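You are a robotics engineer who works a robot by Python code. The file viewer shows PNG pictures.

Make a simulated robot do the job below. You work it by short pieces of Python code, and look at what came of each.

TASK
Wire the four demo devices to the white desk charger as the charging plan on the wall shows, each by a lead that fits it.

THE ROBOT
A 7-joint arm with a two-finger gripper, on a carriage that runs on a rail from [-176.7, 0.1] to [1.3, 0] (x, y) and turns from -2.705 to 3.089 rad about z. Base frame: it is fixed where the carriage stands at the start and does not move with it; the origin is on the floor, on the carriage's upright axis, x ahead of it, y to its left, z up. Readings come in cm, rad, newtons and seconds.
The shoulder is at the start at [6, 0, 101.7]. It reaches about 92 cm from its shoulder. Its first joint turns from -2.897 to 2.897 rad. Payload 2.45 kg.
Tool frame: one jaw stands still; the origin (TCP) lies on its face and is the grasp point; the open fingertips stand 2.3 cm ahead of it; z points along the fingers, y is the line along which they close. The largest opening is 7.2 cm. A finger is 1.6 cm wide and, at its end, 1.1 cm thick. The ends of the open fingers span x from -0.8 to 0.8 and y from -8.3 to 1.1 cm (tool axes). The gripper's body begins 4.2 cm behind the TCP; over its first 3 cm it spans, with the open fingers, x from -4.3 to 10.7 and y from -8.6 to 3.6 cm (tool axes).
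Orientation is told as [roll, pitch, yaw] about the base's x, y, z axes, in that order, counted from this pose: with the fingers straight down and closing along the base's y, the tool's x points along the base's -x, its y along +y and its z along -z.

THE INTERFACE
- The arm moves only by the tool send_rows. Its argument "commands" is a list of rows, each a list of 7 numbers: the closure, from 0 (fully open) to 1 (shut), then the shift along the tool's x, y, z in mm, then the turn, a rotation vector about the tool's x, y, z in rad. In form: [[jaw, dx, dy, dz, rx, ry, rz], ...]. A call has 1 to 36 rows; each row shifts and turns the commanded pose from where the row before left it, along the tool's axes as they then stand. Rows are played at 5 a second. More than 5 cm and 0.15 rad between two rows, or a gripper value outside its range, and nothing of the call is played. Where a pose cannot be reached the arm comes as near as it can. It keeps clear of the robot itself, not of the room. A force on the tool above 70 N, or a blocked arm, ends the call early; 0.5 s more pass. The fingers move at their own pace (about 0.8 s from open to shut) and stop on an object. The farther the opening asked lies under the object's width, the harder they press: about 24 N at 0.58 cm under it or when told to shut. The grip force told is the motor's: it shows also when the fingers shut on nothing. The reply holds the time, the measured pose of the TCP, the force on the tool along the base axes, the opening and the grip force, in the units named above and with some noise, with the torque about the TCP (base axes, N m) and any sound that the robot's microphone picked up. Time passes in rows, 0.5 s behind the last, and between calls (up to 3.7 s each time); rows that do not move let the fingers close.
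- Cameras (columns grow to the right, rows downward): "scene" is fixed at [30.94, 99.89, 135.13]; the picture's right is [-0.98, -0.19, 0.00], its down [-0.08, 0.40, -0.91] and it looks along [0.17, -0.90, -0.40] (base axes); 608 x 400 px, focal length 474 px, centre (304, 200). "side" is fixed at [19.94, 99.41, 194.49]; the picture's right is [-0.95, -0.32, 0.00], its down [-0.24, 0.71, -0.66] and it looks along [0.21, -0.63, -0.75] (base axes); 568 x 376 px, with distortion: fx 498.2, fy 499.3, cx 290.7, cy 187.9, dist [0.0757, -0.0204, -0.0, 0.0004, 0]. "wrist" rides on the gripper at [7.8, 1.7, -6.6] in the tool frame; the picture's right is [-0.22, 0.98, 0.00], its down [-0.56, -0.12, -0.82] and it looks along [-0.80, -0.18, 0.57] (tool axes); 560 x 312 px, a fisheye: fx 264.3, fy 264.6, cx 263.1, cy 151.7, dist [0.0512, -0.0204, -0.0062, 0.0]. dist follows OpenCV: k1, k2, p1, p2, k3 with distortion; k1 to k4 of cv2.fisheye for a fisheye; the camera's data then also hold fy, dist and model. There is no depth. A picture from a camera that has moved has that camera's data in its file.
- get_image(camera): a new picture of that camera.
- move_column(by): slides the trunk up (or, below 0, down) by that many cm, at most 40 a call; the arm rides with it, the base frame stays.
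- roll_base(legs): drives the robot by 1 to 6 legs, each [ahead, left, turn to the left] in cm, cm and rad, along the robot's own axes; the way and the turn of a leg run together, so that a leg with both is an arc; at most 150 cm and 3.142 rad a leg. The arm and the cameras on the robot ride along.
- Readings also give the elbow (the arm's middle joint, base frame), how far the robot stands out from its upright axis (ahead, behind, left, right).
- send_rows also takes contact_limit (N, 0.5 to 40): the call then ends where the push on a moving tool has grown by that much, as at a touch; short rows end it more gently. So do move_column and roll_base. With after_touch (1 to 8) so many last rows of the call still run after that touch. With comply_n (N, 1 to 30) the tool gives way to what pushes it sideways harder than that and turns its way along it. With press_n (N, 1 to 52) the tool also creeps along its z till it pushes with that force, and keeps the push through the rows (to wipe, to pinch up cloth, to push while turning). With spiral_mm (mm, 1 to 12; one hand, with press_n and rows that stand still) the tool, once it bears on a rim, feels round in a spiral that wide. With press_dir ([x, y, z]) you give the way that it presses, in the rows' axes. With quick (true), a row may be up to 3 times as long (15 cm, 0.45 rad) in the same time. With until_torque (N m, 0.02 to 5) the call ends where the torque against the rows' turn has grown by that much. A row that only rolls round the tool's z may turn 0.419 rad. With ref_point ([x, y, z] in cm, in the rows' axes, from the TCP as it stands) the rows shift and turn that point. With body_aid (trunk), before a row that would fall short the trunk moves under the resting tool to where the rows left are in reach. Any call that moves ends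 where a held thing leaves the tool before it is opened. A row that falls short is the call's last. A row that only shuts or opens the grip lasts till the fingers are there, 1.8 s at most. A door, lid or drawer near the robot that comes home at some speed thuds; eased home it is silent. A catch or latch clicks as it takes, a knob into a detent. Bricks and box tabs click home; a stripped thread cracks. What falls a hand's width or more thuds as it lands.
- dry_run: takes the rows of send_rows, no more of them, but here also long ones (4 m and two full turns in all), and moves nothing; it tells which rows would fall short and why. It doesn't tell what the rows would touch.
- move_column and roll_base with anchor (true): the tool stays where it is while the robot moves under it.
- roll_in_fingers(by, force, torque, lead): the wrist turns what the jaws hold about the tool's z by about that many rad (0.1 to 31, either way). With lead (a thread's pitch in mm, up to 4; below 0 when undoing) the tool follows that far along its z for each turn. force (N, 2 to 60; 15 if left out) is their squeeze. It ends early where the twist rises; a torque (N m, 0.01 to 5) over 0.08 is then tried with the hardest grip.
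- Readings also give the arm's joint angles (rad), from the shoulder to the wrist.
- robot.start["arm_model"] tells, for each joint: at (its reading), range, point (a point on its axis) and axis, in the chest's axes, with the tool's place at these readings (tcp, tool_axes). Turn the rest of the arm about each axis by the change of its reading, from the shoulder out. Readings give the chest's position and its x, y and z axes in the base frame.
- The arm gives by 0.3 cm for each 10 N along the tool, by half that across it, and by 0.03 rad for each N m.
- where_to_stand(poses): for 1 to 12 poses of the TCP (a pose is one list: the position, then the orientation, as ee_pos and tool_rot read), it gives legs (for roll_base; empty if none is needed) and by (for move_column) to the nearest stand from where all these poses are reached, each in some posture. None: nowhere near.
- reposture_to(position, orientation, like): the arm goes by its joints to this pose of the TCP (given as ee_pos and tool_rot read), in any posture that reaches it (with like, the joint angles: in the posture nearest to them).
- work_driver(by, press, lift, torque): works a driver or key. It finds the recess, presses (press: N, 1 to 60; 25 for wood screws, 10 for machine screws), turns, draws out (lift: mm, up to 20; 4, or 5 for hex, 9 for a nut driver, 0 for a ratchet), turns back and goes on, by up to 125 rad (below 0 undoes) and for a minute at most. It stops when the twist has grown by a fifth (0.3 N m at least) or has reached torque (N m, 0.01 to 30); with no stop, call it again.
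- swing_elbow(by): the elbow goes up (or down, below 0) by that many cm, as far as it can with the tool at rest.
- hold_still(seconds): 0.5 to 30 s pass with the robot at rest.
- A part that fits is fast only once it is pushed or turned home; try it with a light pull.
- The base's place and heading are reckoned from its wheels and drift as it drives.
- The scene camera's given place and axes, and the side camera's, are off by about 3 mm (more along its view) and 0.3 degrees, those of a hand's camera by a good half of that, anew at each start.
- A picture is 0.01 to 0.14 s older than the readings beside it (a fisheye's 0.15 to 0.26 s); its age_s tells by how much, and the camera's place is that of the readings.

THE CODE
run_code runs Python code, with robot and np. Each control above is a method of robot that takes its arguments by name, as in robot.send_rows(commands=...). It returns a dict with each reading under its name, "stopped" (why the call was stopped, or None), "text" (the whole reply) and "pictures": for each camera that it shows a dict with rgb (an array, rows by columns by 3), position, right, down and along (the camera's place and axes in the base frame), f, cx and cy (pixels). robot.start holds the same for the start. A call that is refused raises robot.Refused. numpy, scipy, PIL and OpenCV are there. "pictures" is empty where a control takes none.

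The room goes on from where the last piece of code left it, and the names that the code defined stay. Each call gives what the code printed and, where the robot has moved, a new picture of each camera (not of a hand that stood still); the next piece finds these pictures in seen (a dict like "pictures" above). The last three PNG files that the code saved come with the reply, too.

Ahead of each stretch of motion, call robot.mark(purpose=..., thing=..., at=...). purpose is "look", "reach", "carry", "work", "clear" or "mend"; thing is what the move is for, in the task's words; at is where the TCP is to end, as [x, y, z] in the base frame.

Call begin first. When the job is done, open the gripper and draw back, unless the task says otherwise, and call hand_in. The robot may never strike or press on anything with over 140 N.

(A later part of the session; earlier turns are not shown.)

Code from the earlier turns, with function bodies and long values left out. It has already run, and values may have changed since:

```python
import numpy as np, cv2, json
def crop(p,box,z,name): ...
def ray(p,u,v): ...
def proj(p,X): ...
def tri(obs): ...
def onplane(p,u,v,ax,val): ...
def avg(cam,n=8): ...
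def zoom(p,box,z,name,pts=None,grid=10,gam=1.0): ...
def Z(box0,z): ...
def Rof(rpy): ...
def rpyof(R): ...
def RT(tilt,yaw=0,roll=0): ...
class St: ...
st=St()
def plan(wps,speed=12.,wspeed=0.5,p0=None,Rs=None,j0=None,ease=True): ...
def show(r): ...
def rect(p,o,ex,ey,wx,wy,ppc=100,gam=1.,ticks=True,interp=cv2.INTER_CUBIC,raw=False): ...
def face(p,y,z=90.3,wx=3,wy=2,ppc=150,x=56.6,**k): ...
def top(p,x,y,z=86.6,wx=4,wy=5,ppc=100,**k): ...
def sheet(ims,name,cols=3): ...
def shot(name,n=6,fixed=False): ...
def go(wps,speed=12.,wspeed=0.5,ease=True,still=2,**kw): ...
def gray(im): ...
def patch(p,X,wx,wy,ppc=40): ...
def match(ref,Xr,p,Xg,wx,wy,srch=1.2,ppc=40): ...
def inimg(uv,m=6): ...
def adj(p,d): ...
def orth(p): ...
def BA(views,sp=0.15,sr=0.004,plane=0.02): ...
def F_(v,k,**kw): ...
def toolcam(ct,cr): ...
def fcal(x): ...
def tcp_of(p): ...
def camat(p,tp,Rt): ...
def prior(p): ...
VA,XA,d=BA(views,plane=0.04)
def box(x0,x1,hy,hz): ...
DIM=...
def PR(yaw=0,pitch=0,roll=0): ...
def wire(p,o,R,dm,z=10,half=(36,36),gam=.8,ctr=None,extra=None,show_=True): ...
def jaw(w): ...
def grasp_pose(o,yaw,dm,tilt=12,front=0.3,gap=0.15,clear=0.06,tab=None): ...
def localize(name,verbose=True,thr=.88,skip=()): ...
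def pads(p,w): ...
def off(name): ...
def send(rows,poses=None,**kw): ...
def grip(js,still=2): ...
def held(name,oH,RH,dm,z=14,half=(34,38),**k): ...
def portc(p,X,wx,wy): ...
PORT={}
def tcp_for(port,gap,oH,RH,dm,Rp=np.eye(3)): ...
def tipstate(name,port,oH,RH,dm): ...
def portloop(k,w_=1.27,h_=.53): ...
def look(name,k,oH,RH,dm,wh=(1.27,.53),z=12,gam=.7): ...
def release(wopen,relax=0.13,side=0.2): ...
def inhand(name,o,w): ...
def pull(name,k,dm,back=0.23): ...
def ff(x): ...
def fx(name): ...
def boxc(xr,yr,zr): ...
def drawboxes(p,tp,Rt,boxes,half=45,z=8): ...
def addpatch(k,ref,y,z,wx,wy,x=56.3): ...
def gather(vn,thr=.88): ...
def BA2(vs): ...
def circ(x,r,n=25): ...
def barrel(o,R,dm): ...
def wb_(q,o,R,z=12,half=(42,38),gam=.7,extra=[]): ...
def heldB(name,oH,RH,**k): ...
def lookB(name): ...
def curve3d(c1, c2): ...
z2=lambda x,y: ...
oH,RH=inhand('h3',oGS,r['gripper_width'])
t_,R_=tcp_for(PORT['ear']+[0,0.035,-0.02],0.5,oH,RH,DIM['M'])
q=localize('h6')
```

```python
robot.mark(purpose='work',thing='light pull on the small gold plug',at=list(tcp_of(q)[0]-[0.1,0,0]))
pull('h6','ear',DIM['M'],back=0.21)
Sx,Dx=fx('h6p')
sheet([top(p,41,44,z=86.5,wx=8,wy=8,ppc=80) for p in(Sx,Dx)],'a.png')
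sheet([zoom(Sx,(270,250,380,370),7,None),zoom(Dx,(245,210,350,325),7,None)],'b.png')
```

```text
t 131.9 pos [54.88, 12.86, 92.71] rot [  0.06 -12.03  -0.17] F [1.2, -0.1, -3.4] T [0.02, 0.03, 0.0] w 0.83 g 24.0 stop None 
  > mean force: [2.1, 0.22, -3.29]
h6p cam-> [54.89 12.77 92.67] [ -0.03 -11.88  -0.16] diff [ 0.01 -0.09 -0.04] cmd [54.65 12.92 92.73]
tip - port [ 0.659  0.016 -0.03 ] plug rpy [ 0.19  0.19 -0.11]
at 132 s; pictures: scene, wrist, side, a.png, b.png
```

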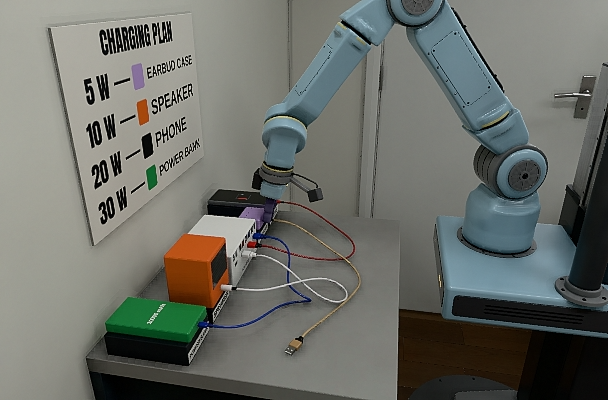

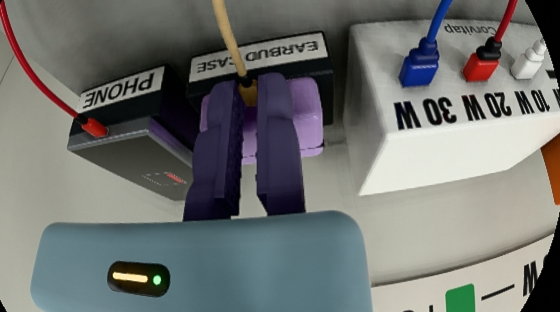

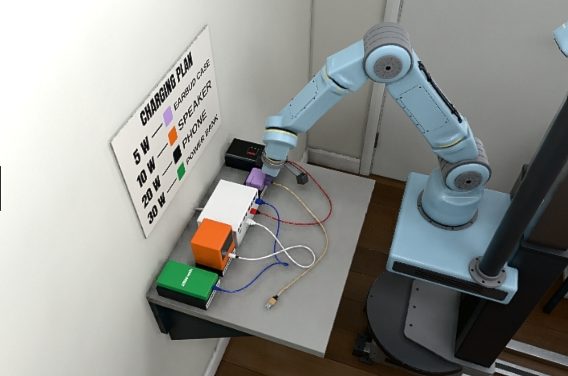

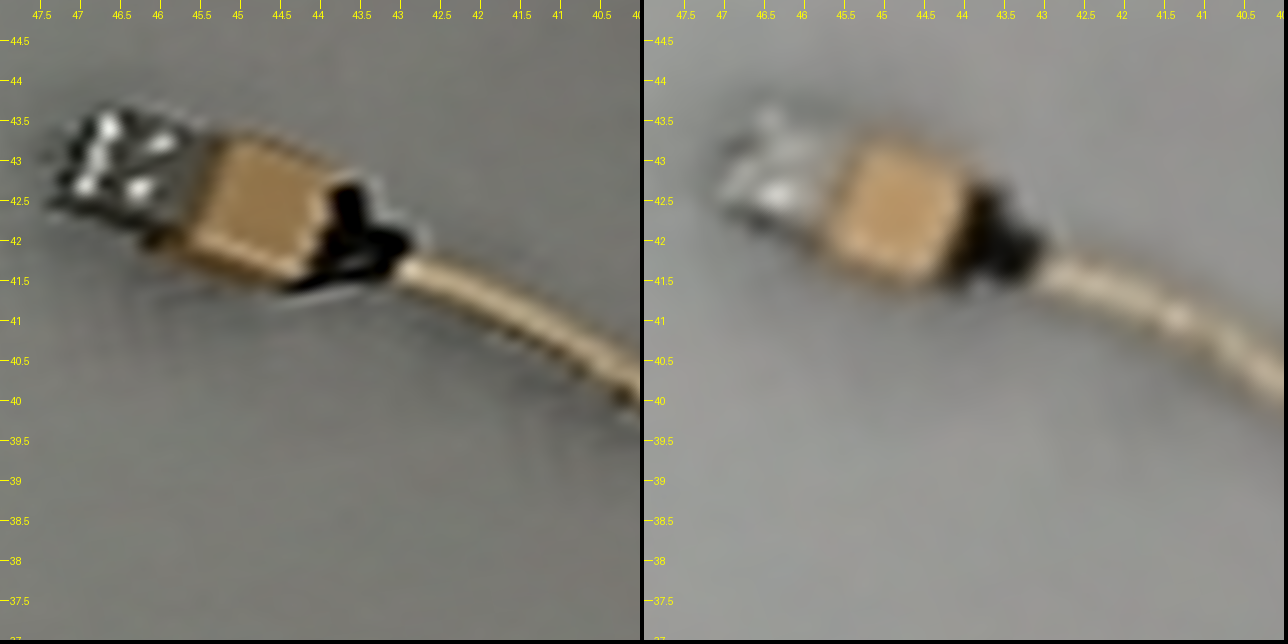

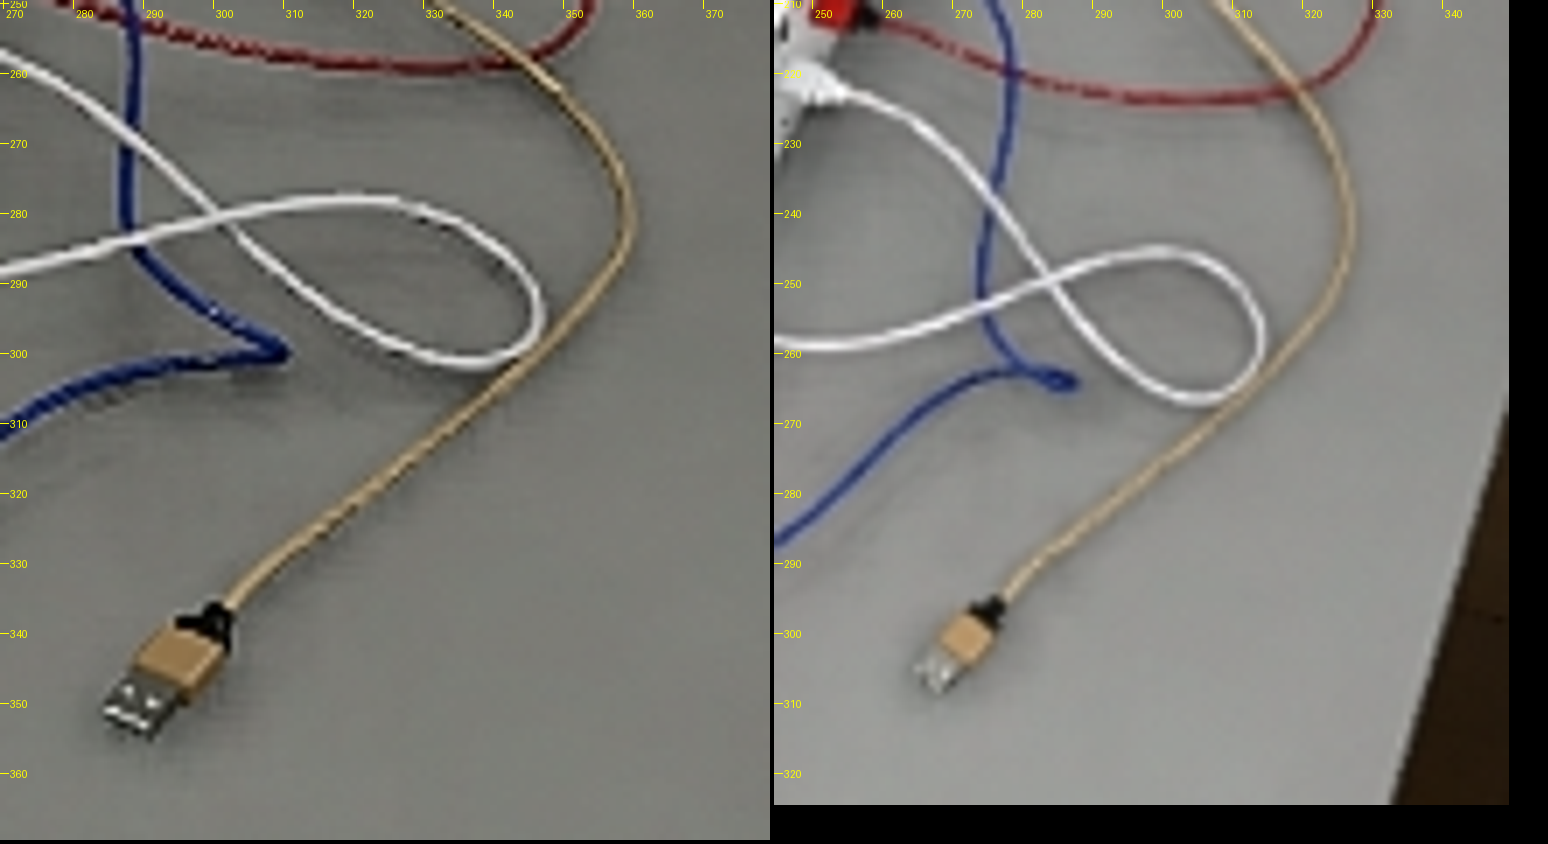

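```python
robot.mark(purpose='clear',thing='small plug of the gold lead',at=list(st.p+[-0.7,0.2,1.8]))
r=release(1.6,relax=0.08)
oGA=np.array([42.58,45.6,86.39]); yGA=70
g,Rg=grasp_pose(oGA,yGA,DIM['A'],tilt=13,gap=0.25); print(g)
wps=[(st.p+[-0.7,0.1,1.9],None),(np.array([50.5,19,95.6]),RT(12,10)),(np.array([43.5,39,95.5]),RT(13,56),jaw(2.4)),(g+[0.1,-0.6,4.0],Rg),(g+[-0.05,-0.15,1.4],Rg,jaw(2.4))]
rows,poses=plan(wps,12,.6); dr=robot.dry_run(commands=rows)['text']; print(len(rows),dr)
if dr.startswith('every'):
    robot.mark(purpose='reach',thing='USB-A plug of the gold lead',at=list(g))
    r=go(wps,speed=12,wspeed=.6)
    shot('i1',fixed=True); q=localize('i1')
    sheet([wire(q,oGA,PR(yGA),DIM['A'],z=10,half=(50,45),extra=pads(q,q['w']))],'a.png')
```

```text
t 133.1 pos [54.77, 13.07, 92.78] rot [  0.06 -12.03  -0.29] F [0.3, 0.2, -0.8] T [0.03, 0.0, -0.01] w 1.65 g 0.0 stop None 
[41.09414106 44.44144052 88.50601199]
22 every row is in reach
t 138.0 pos [41.22, 44.32, 89.93] rot [  0.   -12.89  69.79] F [-1.3, -0.8, 0.9] T [-0.02, 0.01, 0.0] w 2.32 g 0.1 stop None 
  > mean force: [-0.1, 0.22, -0.1]
i1 cam-> [41.19 44.22 89.95] [ -0.11 -12.87  70.  ] diff [-0.03 -0.1   0.02] cmd [41.04 44.29 89.91]
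loc i1 ['SP', 'NK', 'WE', 'lbR'] rms px 0.03 sd [0.075 0.048 0.053]
   tcp [41.14 44.25 89.83] [ -0.09 -12.84  69.99] -cmd [ 0.1  -0.04 -0.07] -ee [-0.08 -0.07 -0.1 ]
at 138 s; pictures: scene, wrist, side, a.png
```

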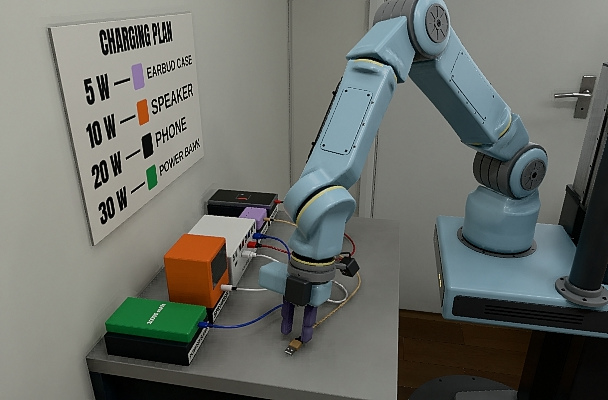

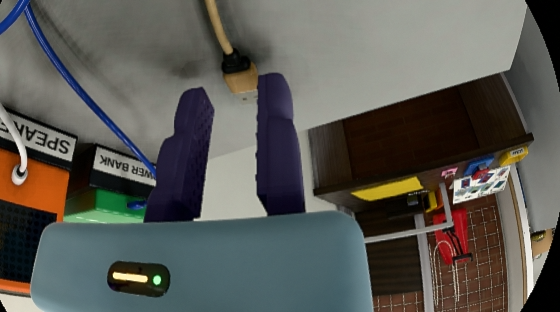

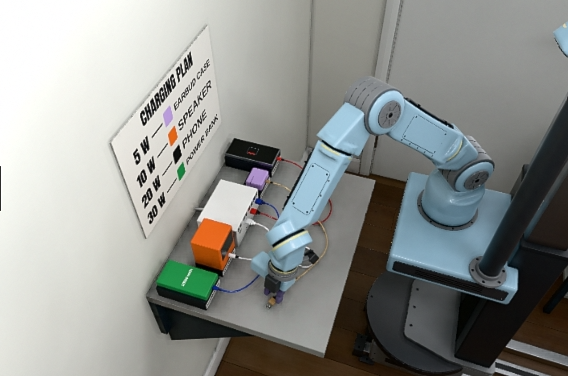

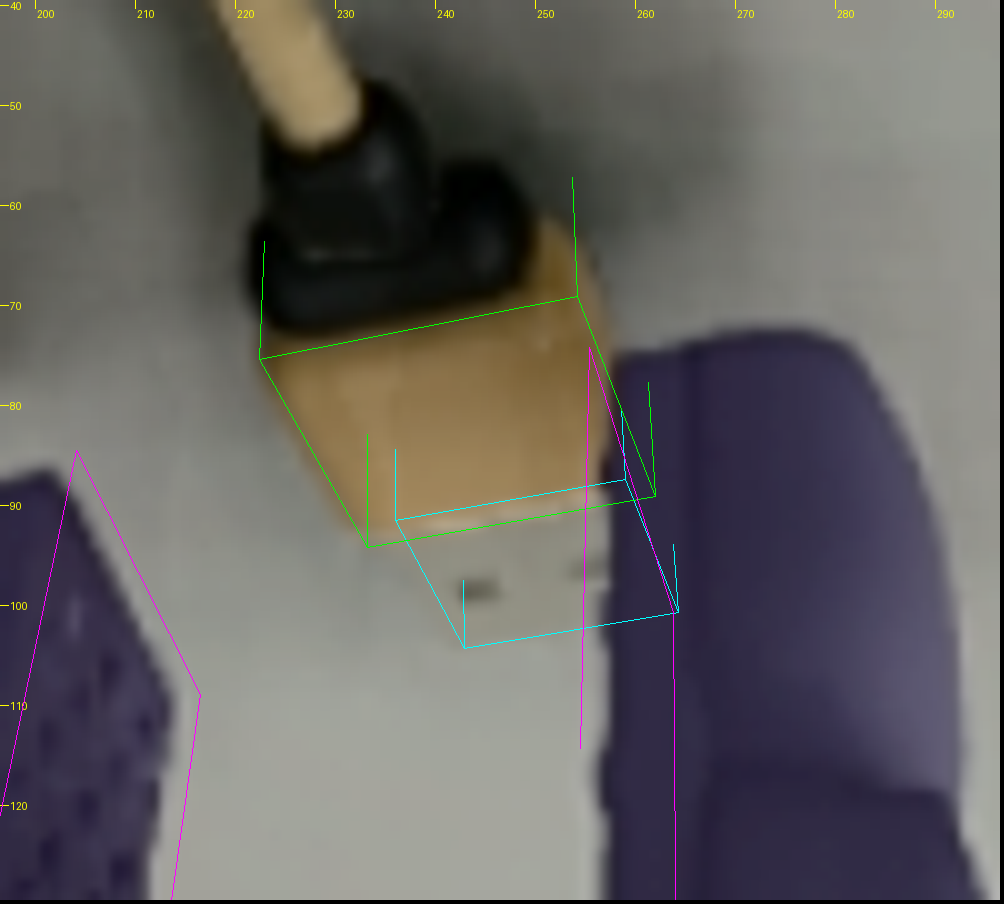

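```python
oGA=oGA+PR(yGA)@[0,-0.06,0]
g,Rg=grasp_pose(oGA,yGA,DIM['A'],tilt=13,gap=0.25)
r=go([(g-off('i1')*0.7+[0,0,0.8],Rg),(g-off('i1')*0.7,Rg)],speed=2.0,contact_limit=4,still=0)
if not r['stopped']:
    r=grip([jaw(1.6),1.0],still=1)
shot('i2'); q=localize('i2'); print('want',g)
oH,RH=inhand('i2',oGA,r['gripper_width']); print(oH)
sheet([held('i2',oH,RH,DIM['A'])],'a.png')
```

```text
t 139.3 pos [41.14, 44.48, 88.52] rot [  0.   -12.89  69.79] F [0.5, -0.5, 0.5] T [-0.02, 0.02, 0.0] w 2.32 g 0.0 stop None 
t 140.5 pos [41.14, 44.48, 88.53] rot [  0.   -12.89  69.79] F [0.5, -0.1, -0.1] T [-0.01, 0.0, -0.01] w 1.47 g 23.5 stop None 
  > mean force: [0.08, 0.01, -0.14]
i2 cam-> [41.22 44.42 88.49] [-2.000e-02 -1.284e+01  6.992e+01] diff [ 0.08 -0.06 -0.04] cmd [41.08 44.45 88.56]
loc i2 ['SP', 'NK', 'lbR', 'lbL'] rms px 0.07 sd [0.07  0.045 0.045]
   tcp [41.13 44.43 88.54] [-2.000e-02 -1.284e+01  6.992e+01] -cmd [ 0.05 -0.02 -0.02] -ee [-0.01 -0.05  0.01]
want [41.15052262 44.42091932 88.50601199]
[-1.07734517 -0.735       2.44722307]
at 141 s; pictures: scene, wrist, side, a.png
```

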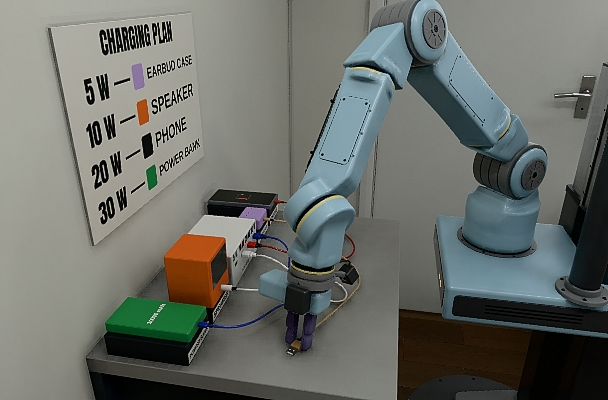

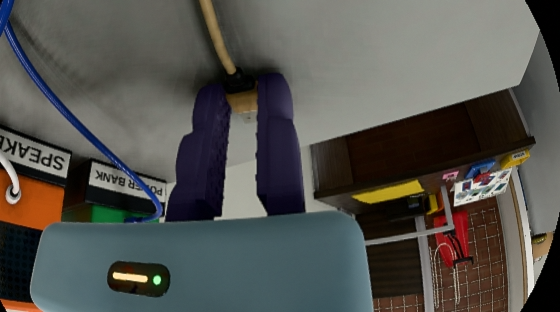

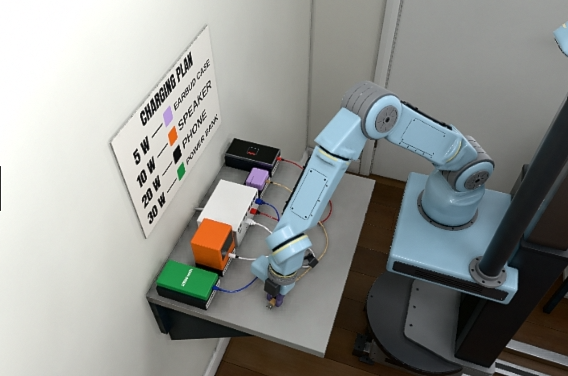

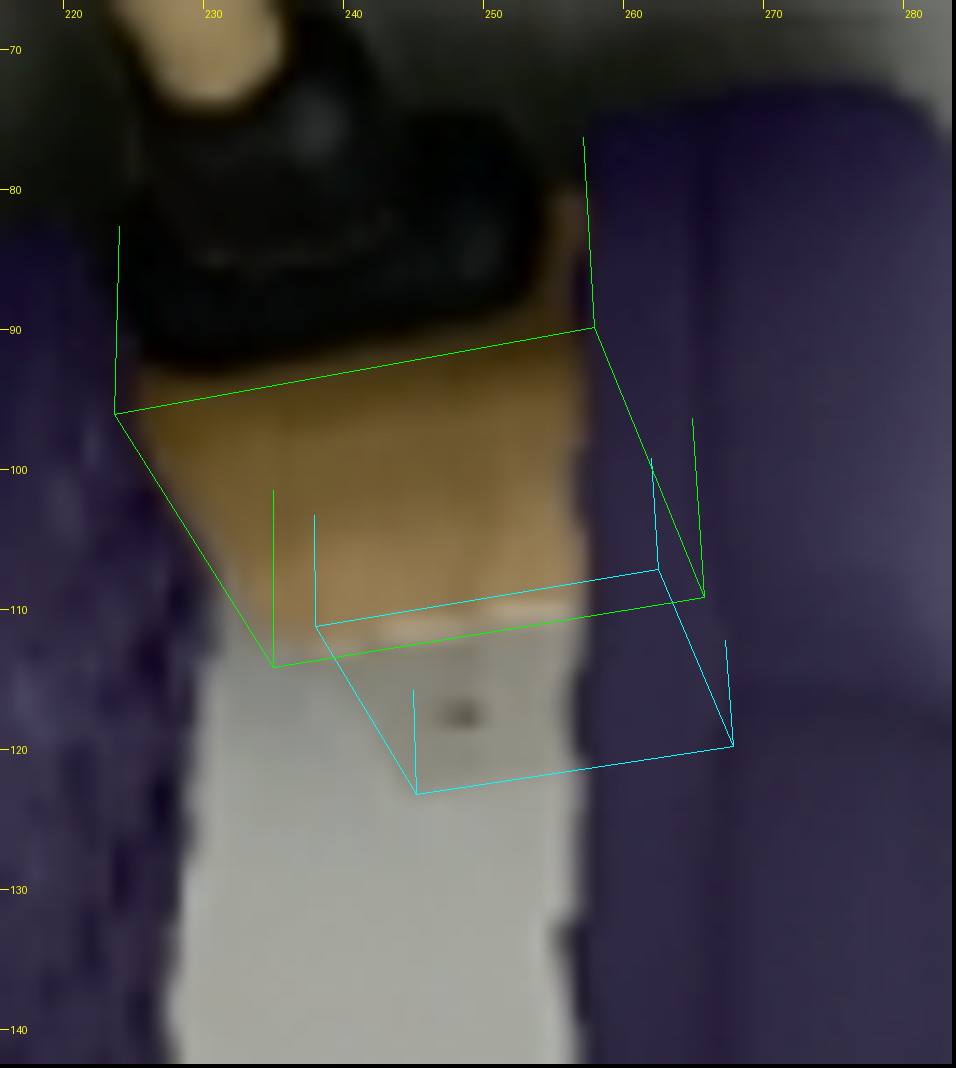

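```python
t_,R_=tcp_for(PORT['p5']+[0,0.04,0.02],0.45,oH,RH,DIM['A']); print(t_,np.degrees(rpyof(R_)))
wps=[(st.p+[0,-0.5,3.5],RT(13,68)),(np.array([42.5,39.5,96.5]),RT(13,50)),(np.array([48.5,33,96.5]),RT(13,15)),(t_+[-1.1,0.05,1.7],R_),(t_+[-0.55,0,0.1],R_),(t_,R_)]
rows,poses=plan(wps,9,.55); dr=robot.dry_run(commands=rows)['text']; print(len(rows),dr)
if dr.startswith('every'):
    robot.mark(purpose='carry',thing='USB-A plug of the gold lead to the 5 W port',at=list(t_))
    r=go(wps,speed=9,wspeed=.55)
    shot('i3',fixed=True); q=localize('i3'); e=look('i3','p5',oH,RH,DIM['A'],wh=(1.35,.59))
```

```text
[52.90835553 31.61686706 92.63341999] [-2.40730078e-02 -1.28375708e+01 -4.77067672e-14]
20 every row is in reach
t 145.0 pos [52.85, 31.64, 92.57] rot [  0.11 -13.01   0.11] F [-0.5, 0.7, 0.2] T [0.02, 0.01, 0.0] w 1.47 g 24.2 stop None 
  > mean force: [-0.61, -0.36, -0.1]
i3 cam-> [53.18 31.53 92.71] [  0.03 -12.8    0.32] diff [ 0.33 -0.11  0.14] cmd [52.91 31.62 92.63]
loc i3 ['30', '30W', '20', 'AK', 'ER', 'PO', 'NK', 'WE', 'lbR'] rms px 0.07 sd [0.019 0.03  0.026]
   tcp [52.98 31.54 92.66] [  0.04 -12.81   0.33] -cmd [ 0.07 -0.08  0.03] -ee [ 0.13 -0.1   0.09]
tip - port [-0.373 -0.018  0.045] plug rpy [0.06 0.02 0.35]
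at 145 s; pictures: scene, wrist, side, a.png
```

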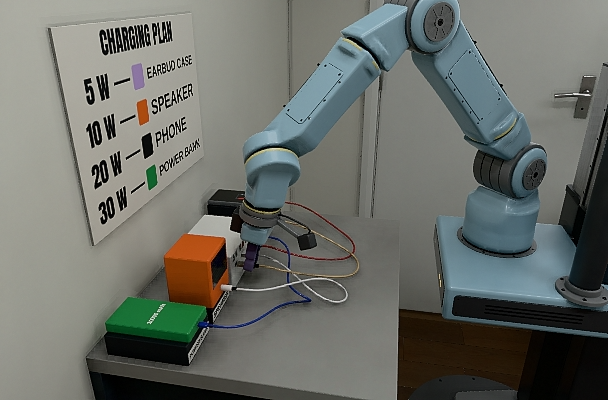

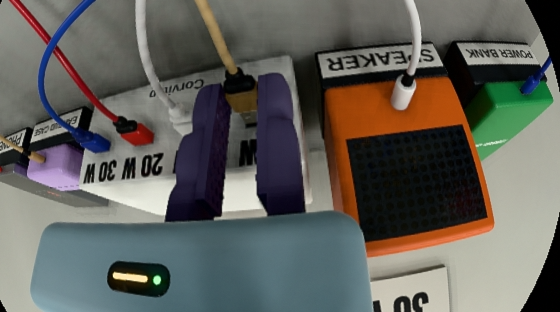

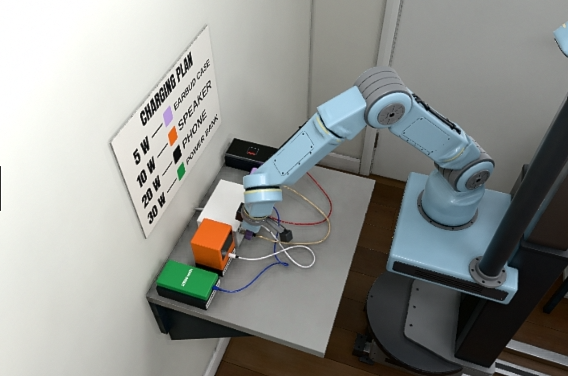

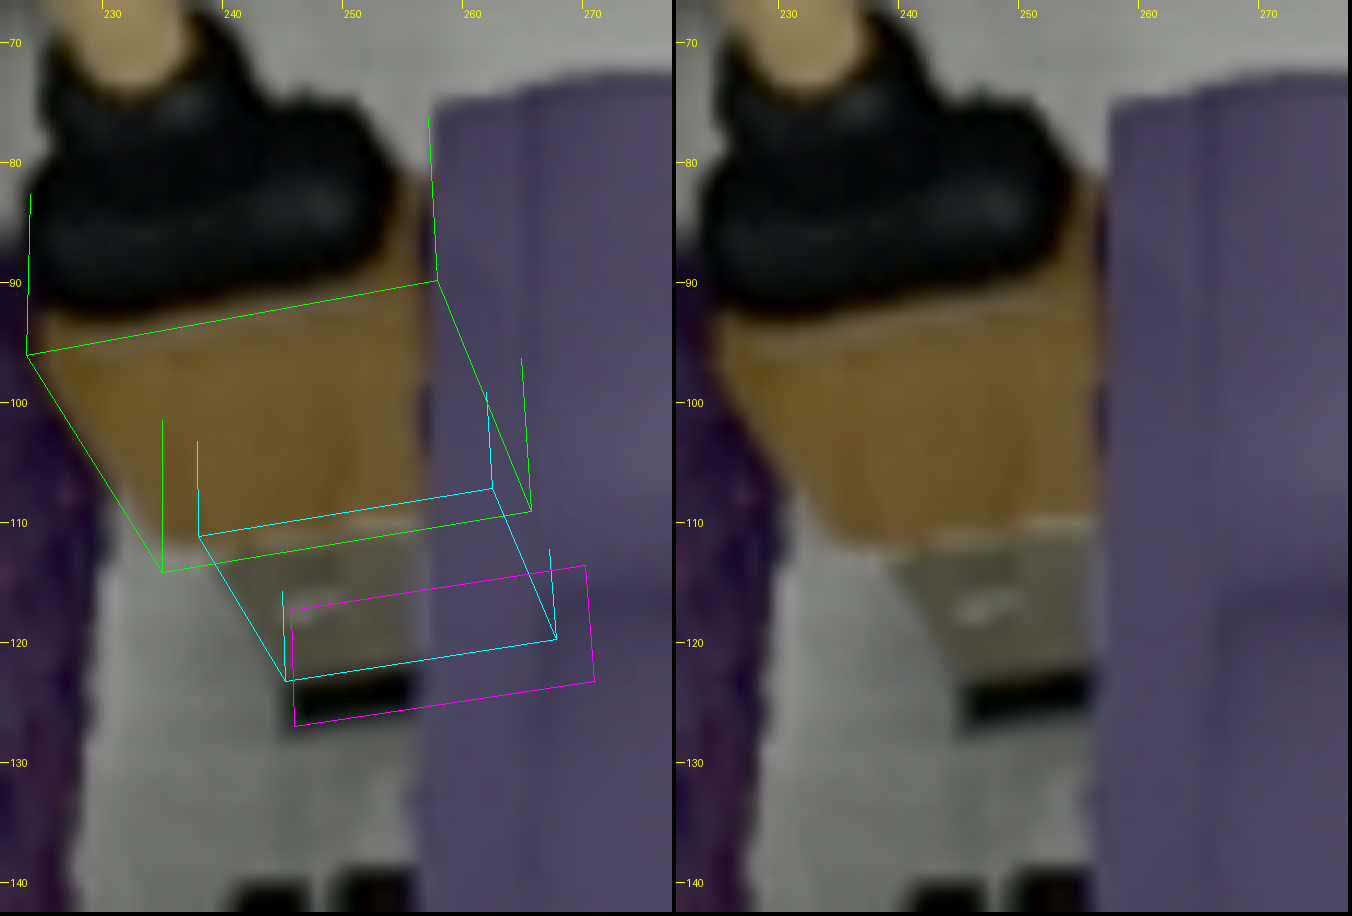

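```python
robot.mark(purpose='work',thing='press the gold USB-A plug into the 5 W port',at=list(st.p+[1.6,0,0]))
r=go([(st.p+[0.2,0.04,-0.03],None),(st.p+[2.05,0.04,-0.03],None)],speed=0.9,ease=False,contact_limit=18)
shot('i4',n=3); q=localize('i4'); e=look('i4','p5',oH,RH,DIM['A'])
```

```text
t 148.0 pos [54.63, 31.66, 92.64] rot [ -0.06 -12.32  -0.63] F [-12.2, -1.7, 0.7] T [-0.08, 0.21, -0.1] w 1.47 g 23.8 stop None 
  > mean force: [-11.78, -2.03, 0.7]
  > heard: snap
i4 cam-> [54.7  31.55 92.62] [ -0.05 -12.19  -0.37] diff [ 0.07 -0.11 -0.02] cmd [54.96 31.66 92.6 ]
loc i4 ['30', '30W', '20', 'Co', 'AK', 'ER', 'NK', 'WE', 'lbR'] rms px 0.1 sd [0.019 0.027 0.022]
   tcp [54.64 31.63 92.64] [ -0.07 -12.19  -0.37] -cmd [-0.32 -0.03  0.03] -ee [ 0.01 -0.03 -0.  ]
tip - port [ 1.25   0.031 -0.009] plug rpy [-0.05  0.64 -0.38]
at 148 s; pictures: scene, wrist, side, a.png
```

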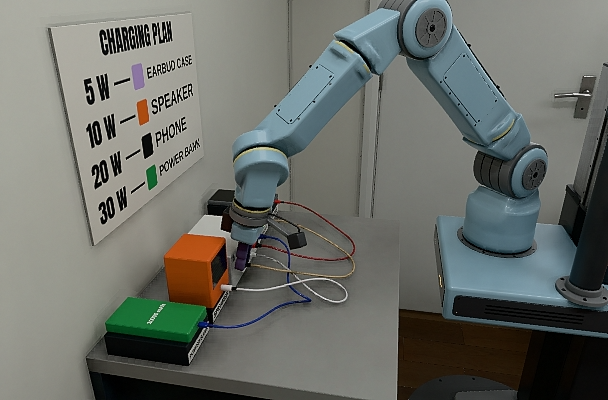

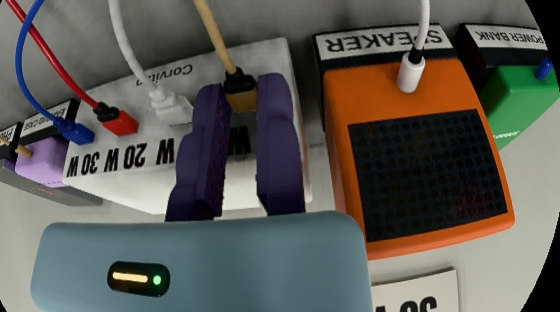

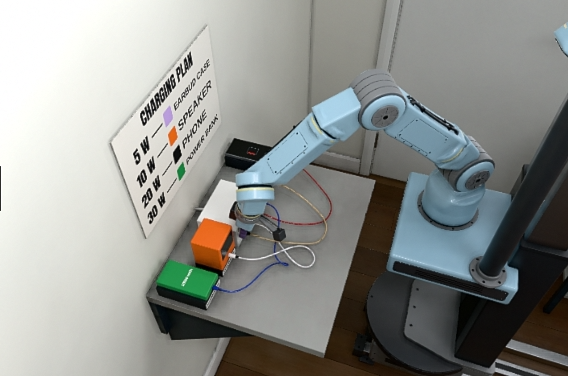

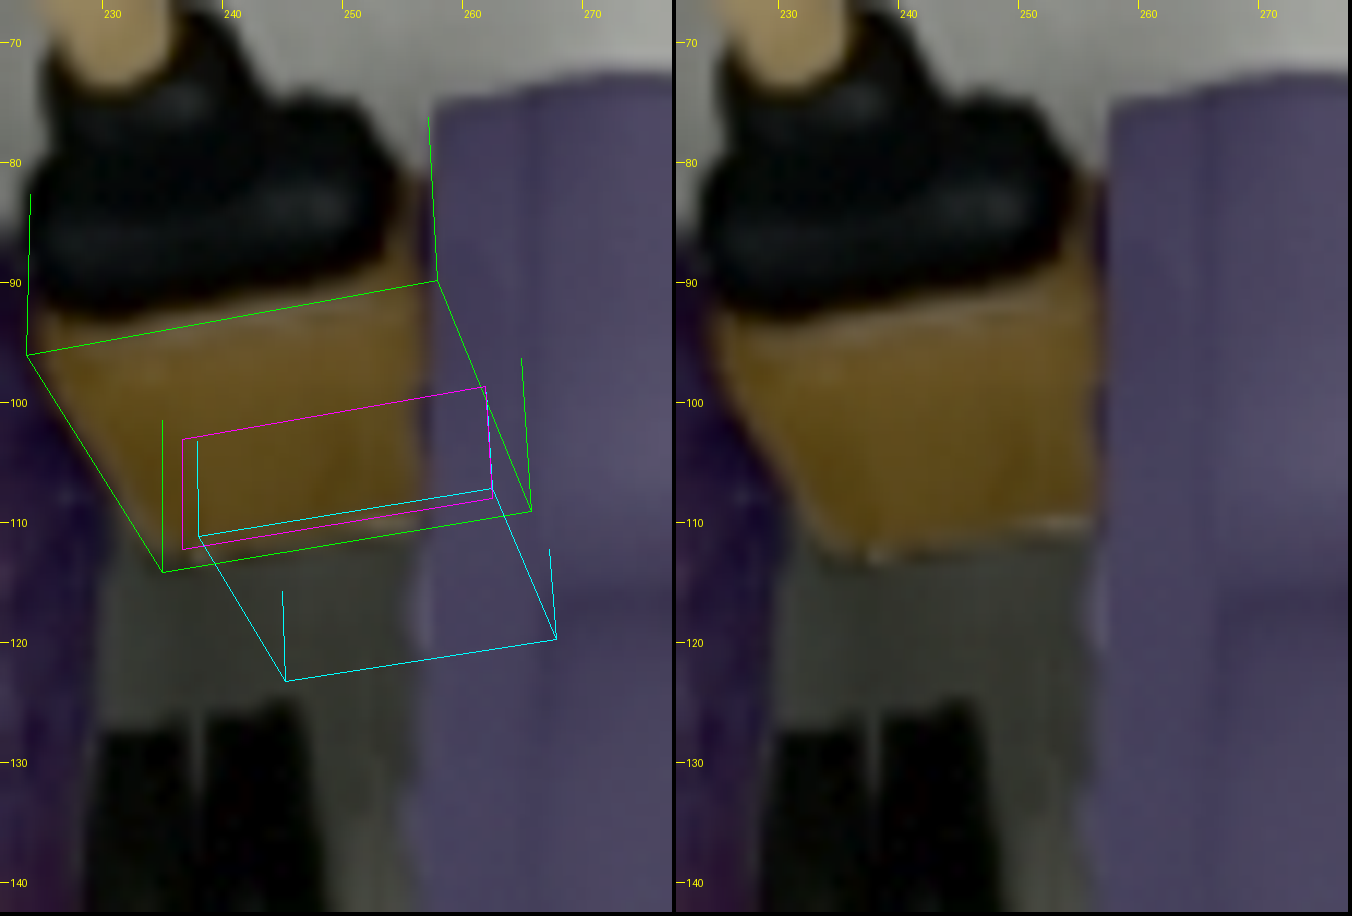

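```python
robot.mark(purpose='work',thing='light pull on the gold USB-A plug',at=list(tcp_of(q)[0]-[0.1,0,0]))
e2_=pull('i4','p5',DIM['A'],back=0.25)
if e2_[0]>1.2:
    robot.mark(purpose='clear',thing='USB-A plug of the gold lead',at=[43,27,105])
    r=release(2.05,relax=0.08)
    r=go([(st.p+[-0.6,0.0,2.0],None,jaw(2.05)),(np.array([50.5,30.5,98.5]),RT(10),0.4),(np.array([43,27,105]),RT(2),0.0)],speed=11)
    shot('j1',fixed=True); q=localize('j1')
    Sx,Dx=fx('j1'); zoom(Sx,(170,180,380,350),6.5,'a.png'); zoom(Dx,(190,135,350,310),7,'b.png'); zoom(q,(20,0,540,200),3,'c.png')
```

```text
t 148.9 pos [54.61, 31.66, 92.61] rot [ -0.06 -12.95  -0.29] F [-1.4, -2.0, -0.2] T [-0.04, -0.02, -0.08] w 1.47 g 24.1 stop None 
  > mean force: [-0.35, -1.84, 0.42]
i4p cam-> [54.71 31.68 92.61] [  0.07 -12.9   -0.31] diff [ 0.1   0.02 -0.  ] cmd [54.39 31.66 92.63]
tip - port [ 1.247  0.036 -0.   ] plug rpy [-0.   -0.06 -0.26]
t 150.1 pos [54.62, 32.03, 92.71] rot [  0.   -12.95  -0.11] F [0.5, 0.1, 0.2] T [-0.06, 0.03, 0.01] w 2.09 g 0.0 stop None 
t 152.7 pos [43.0, 27.0, 104.91] rot [ 0.11 -2.29 -0.23] F [-0.7, 0.0, -0.5] T [0.01, 0.01, -0.04] w 7.03 g 0.0 stop None 
  > mean force: [-0.12, -0.3, 0.14]
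j1 cam-> [ 43.06  26.92 104.88] [ 0.18 -2.28 -0.22] diff [ 0.06 -0.08 -0.03] cmd [ 43.  27. 105.]
loc j1 ['30', '30W', '5', 'pbL', 'lbR', 'lbL'] rms px 0.4 sd [0.055 0.06  0.054]
   tcp [ 43.    27.03 104.97] [ 0.18 -2.28 -0.17] -cmd [-0.    0.03 -0.03] -ee [-0.    0.03  0.06]
at 153 s; pictures: scene, wrist, side, a.png, b.png, c.png
```

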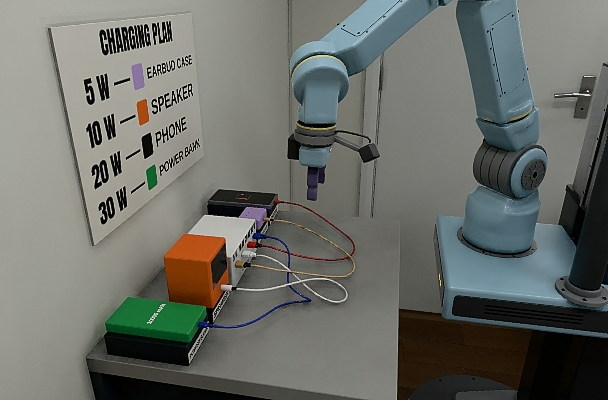

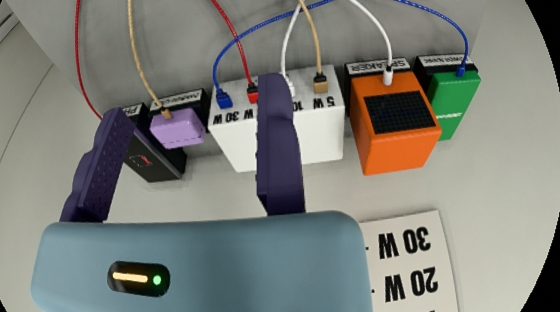

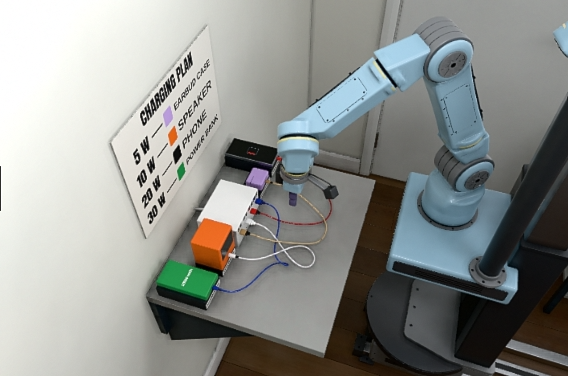

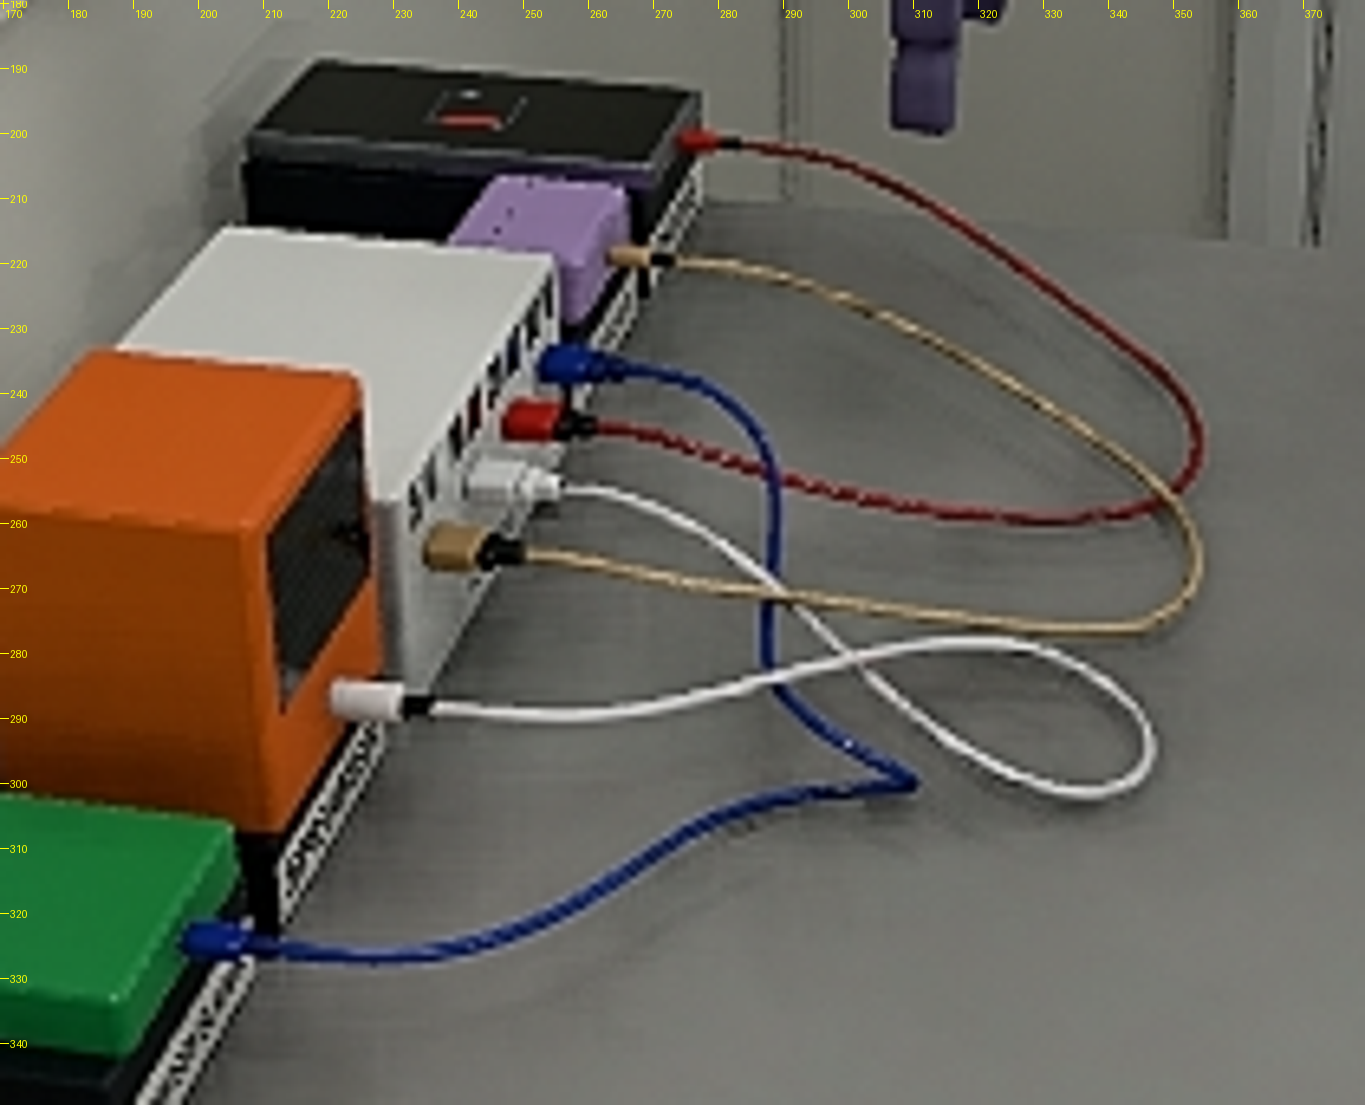

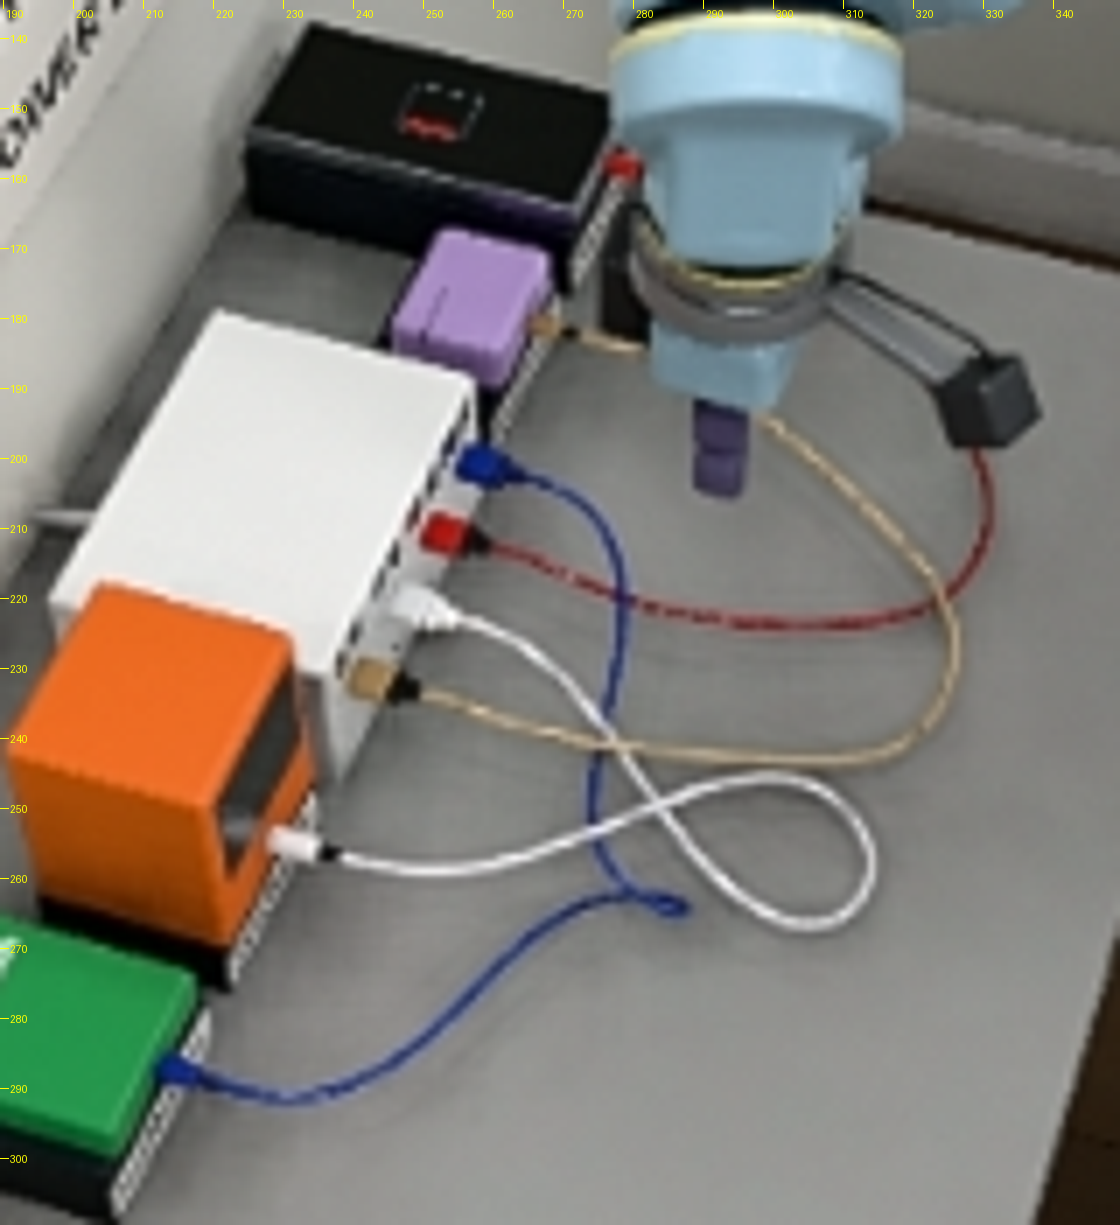

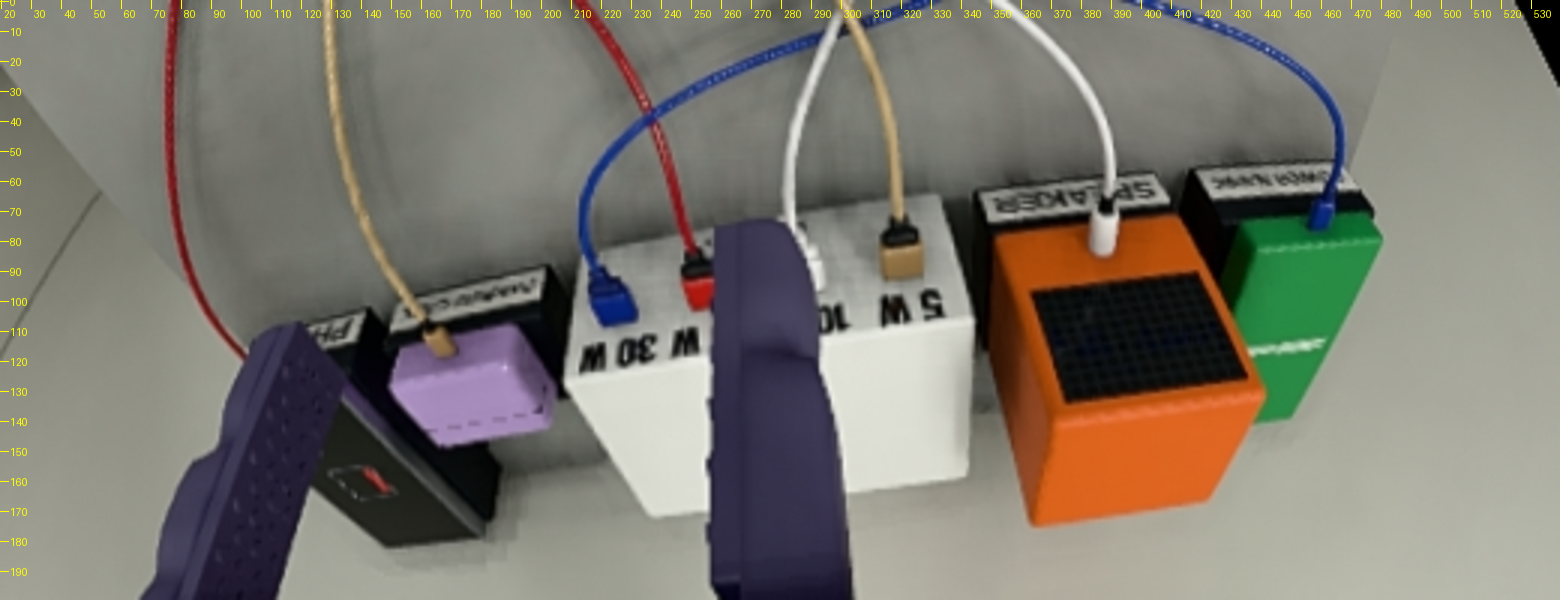

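```python
sheet([top(VA[v],54.8,25.4,z=90.8,wx=15,wy=4.5,ppc=90,gam=.8) for v in('j1','i3','h6')],'a.png',1)
zoom(Sx,(45,5,215,250),4,'b.png',grid=0)
```

```text
at 153 s; pictures: a.png, b.png
```

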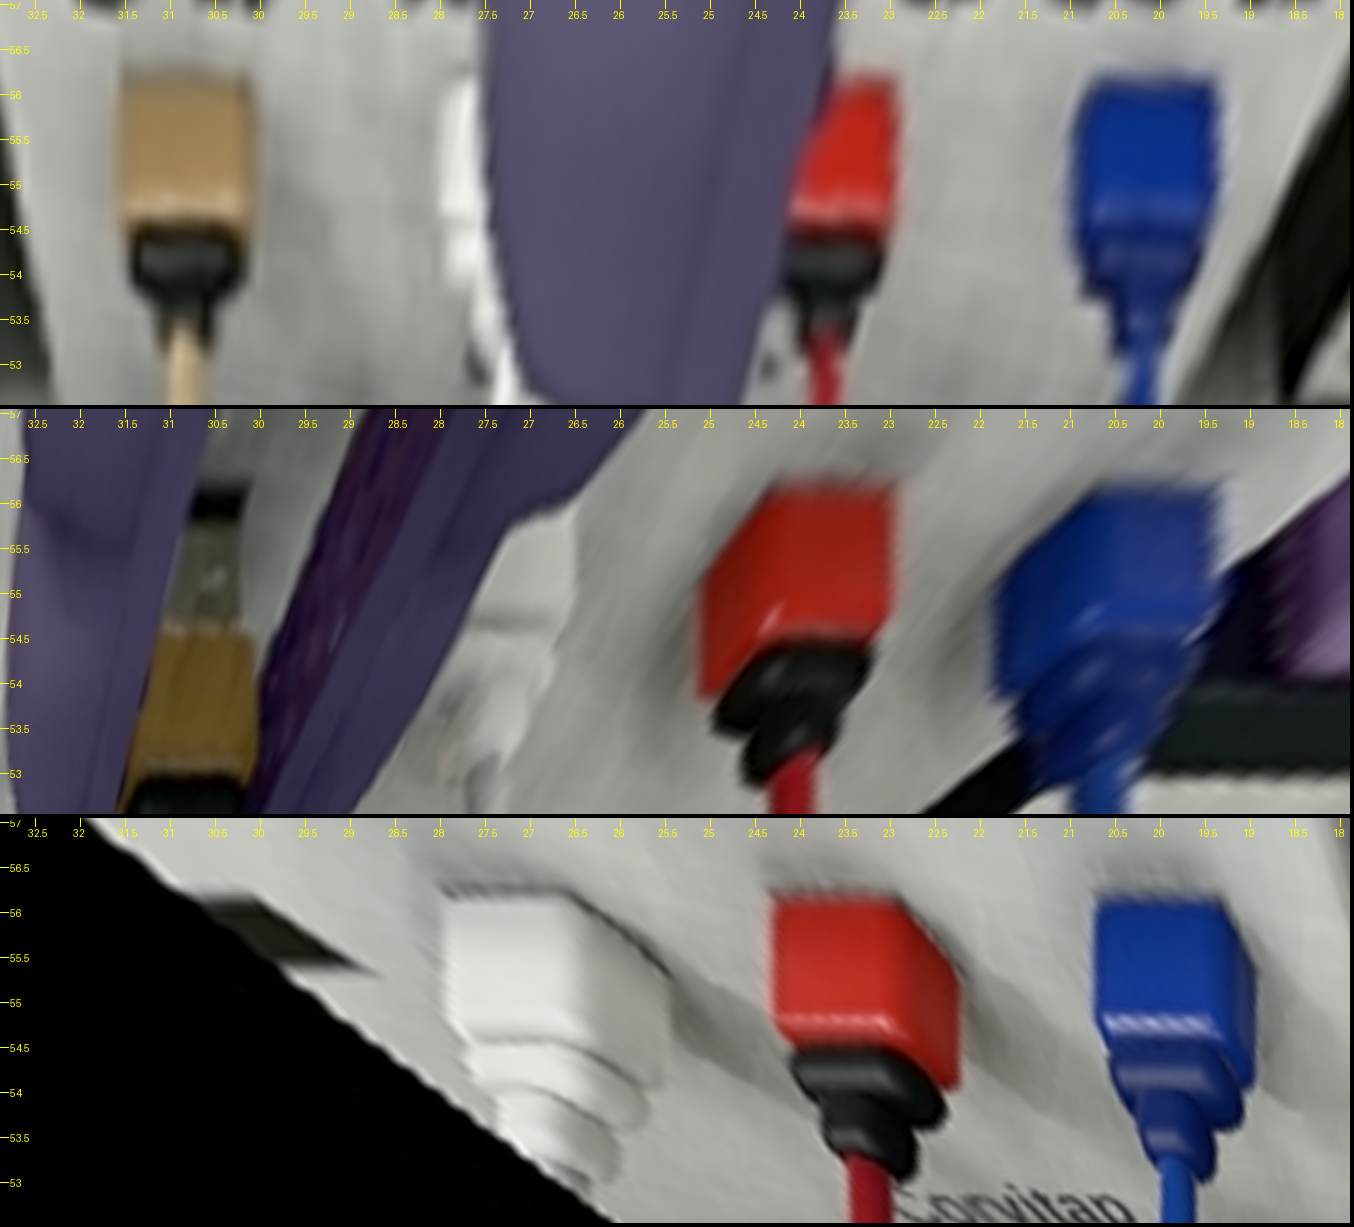

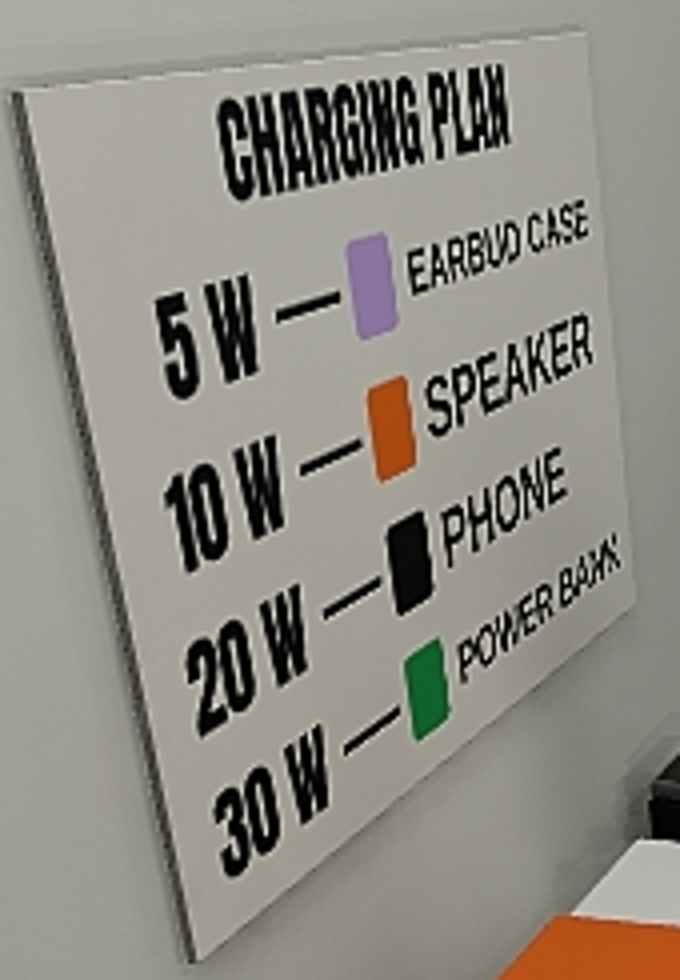

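Request:
hand_in()

```text
Handed in.
```

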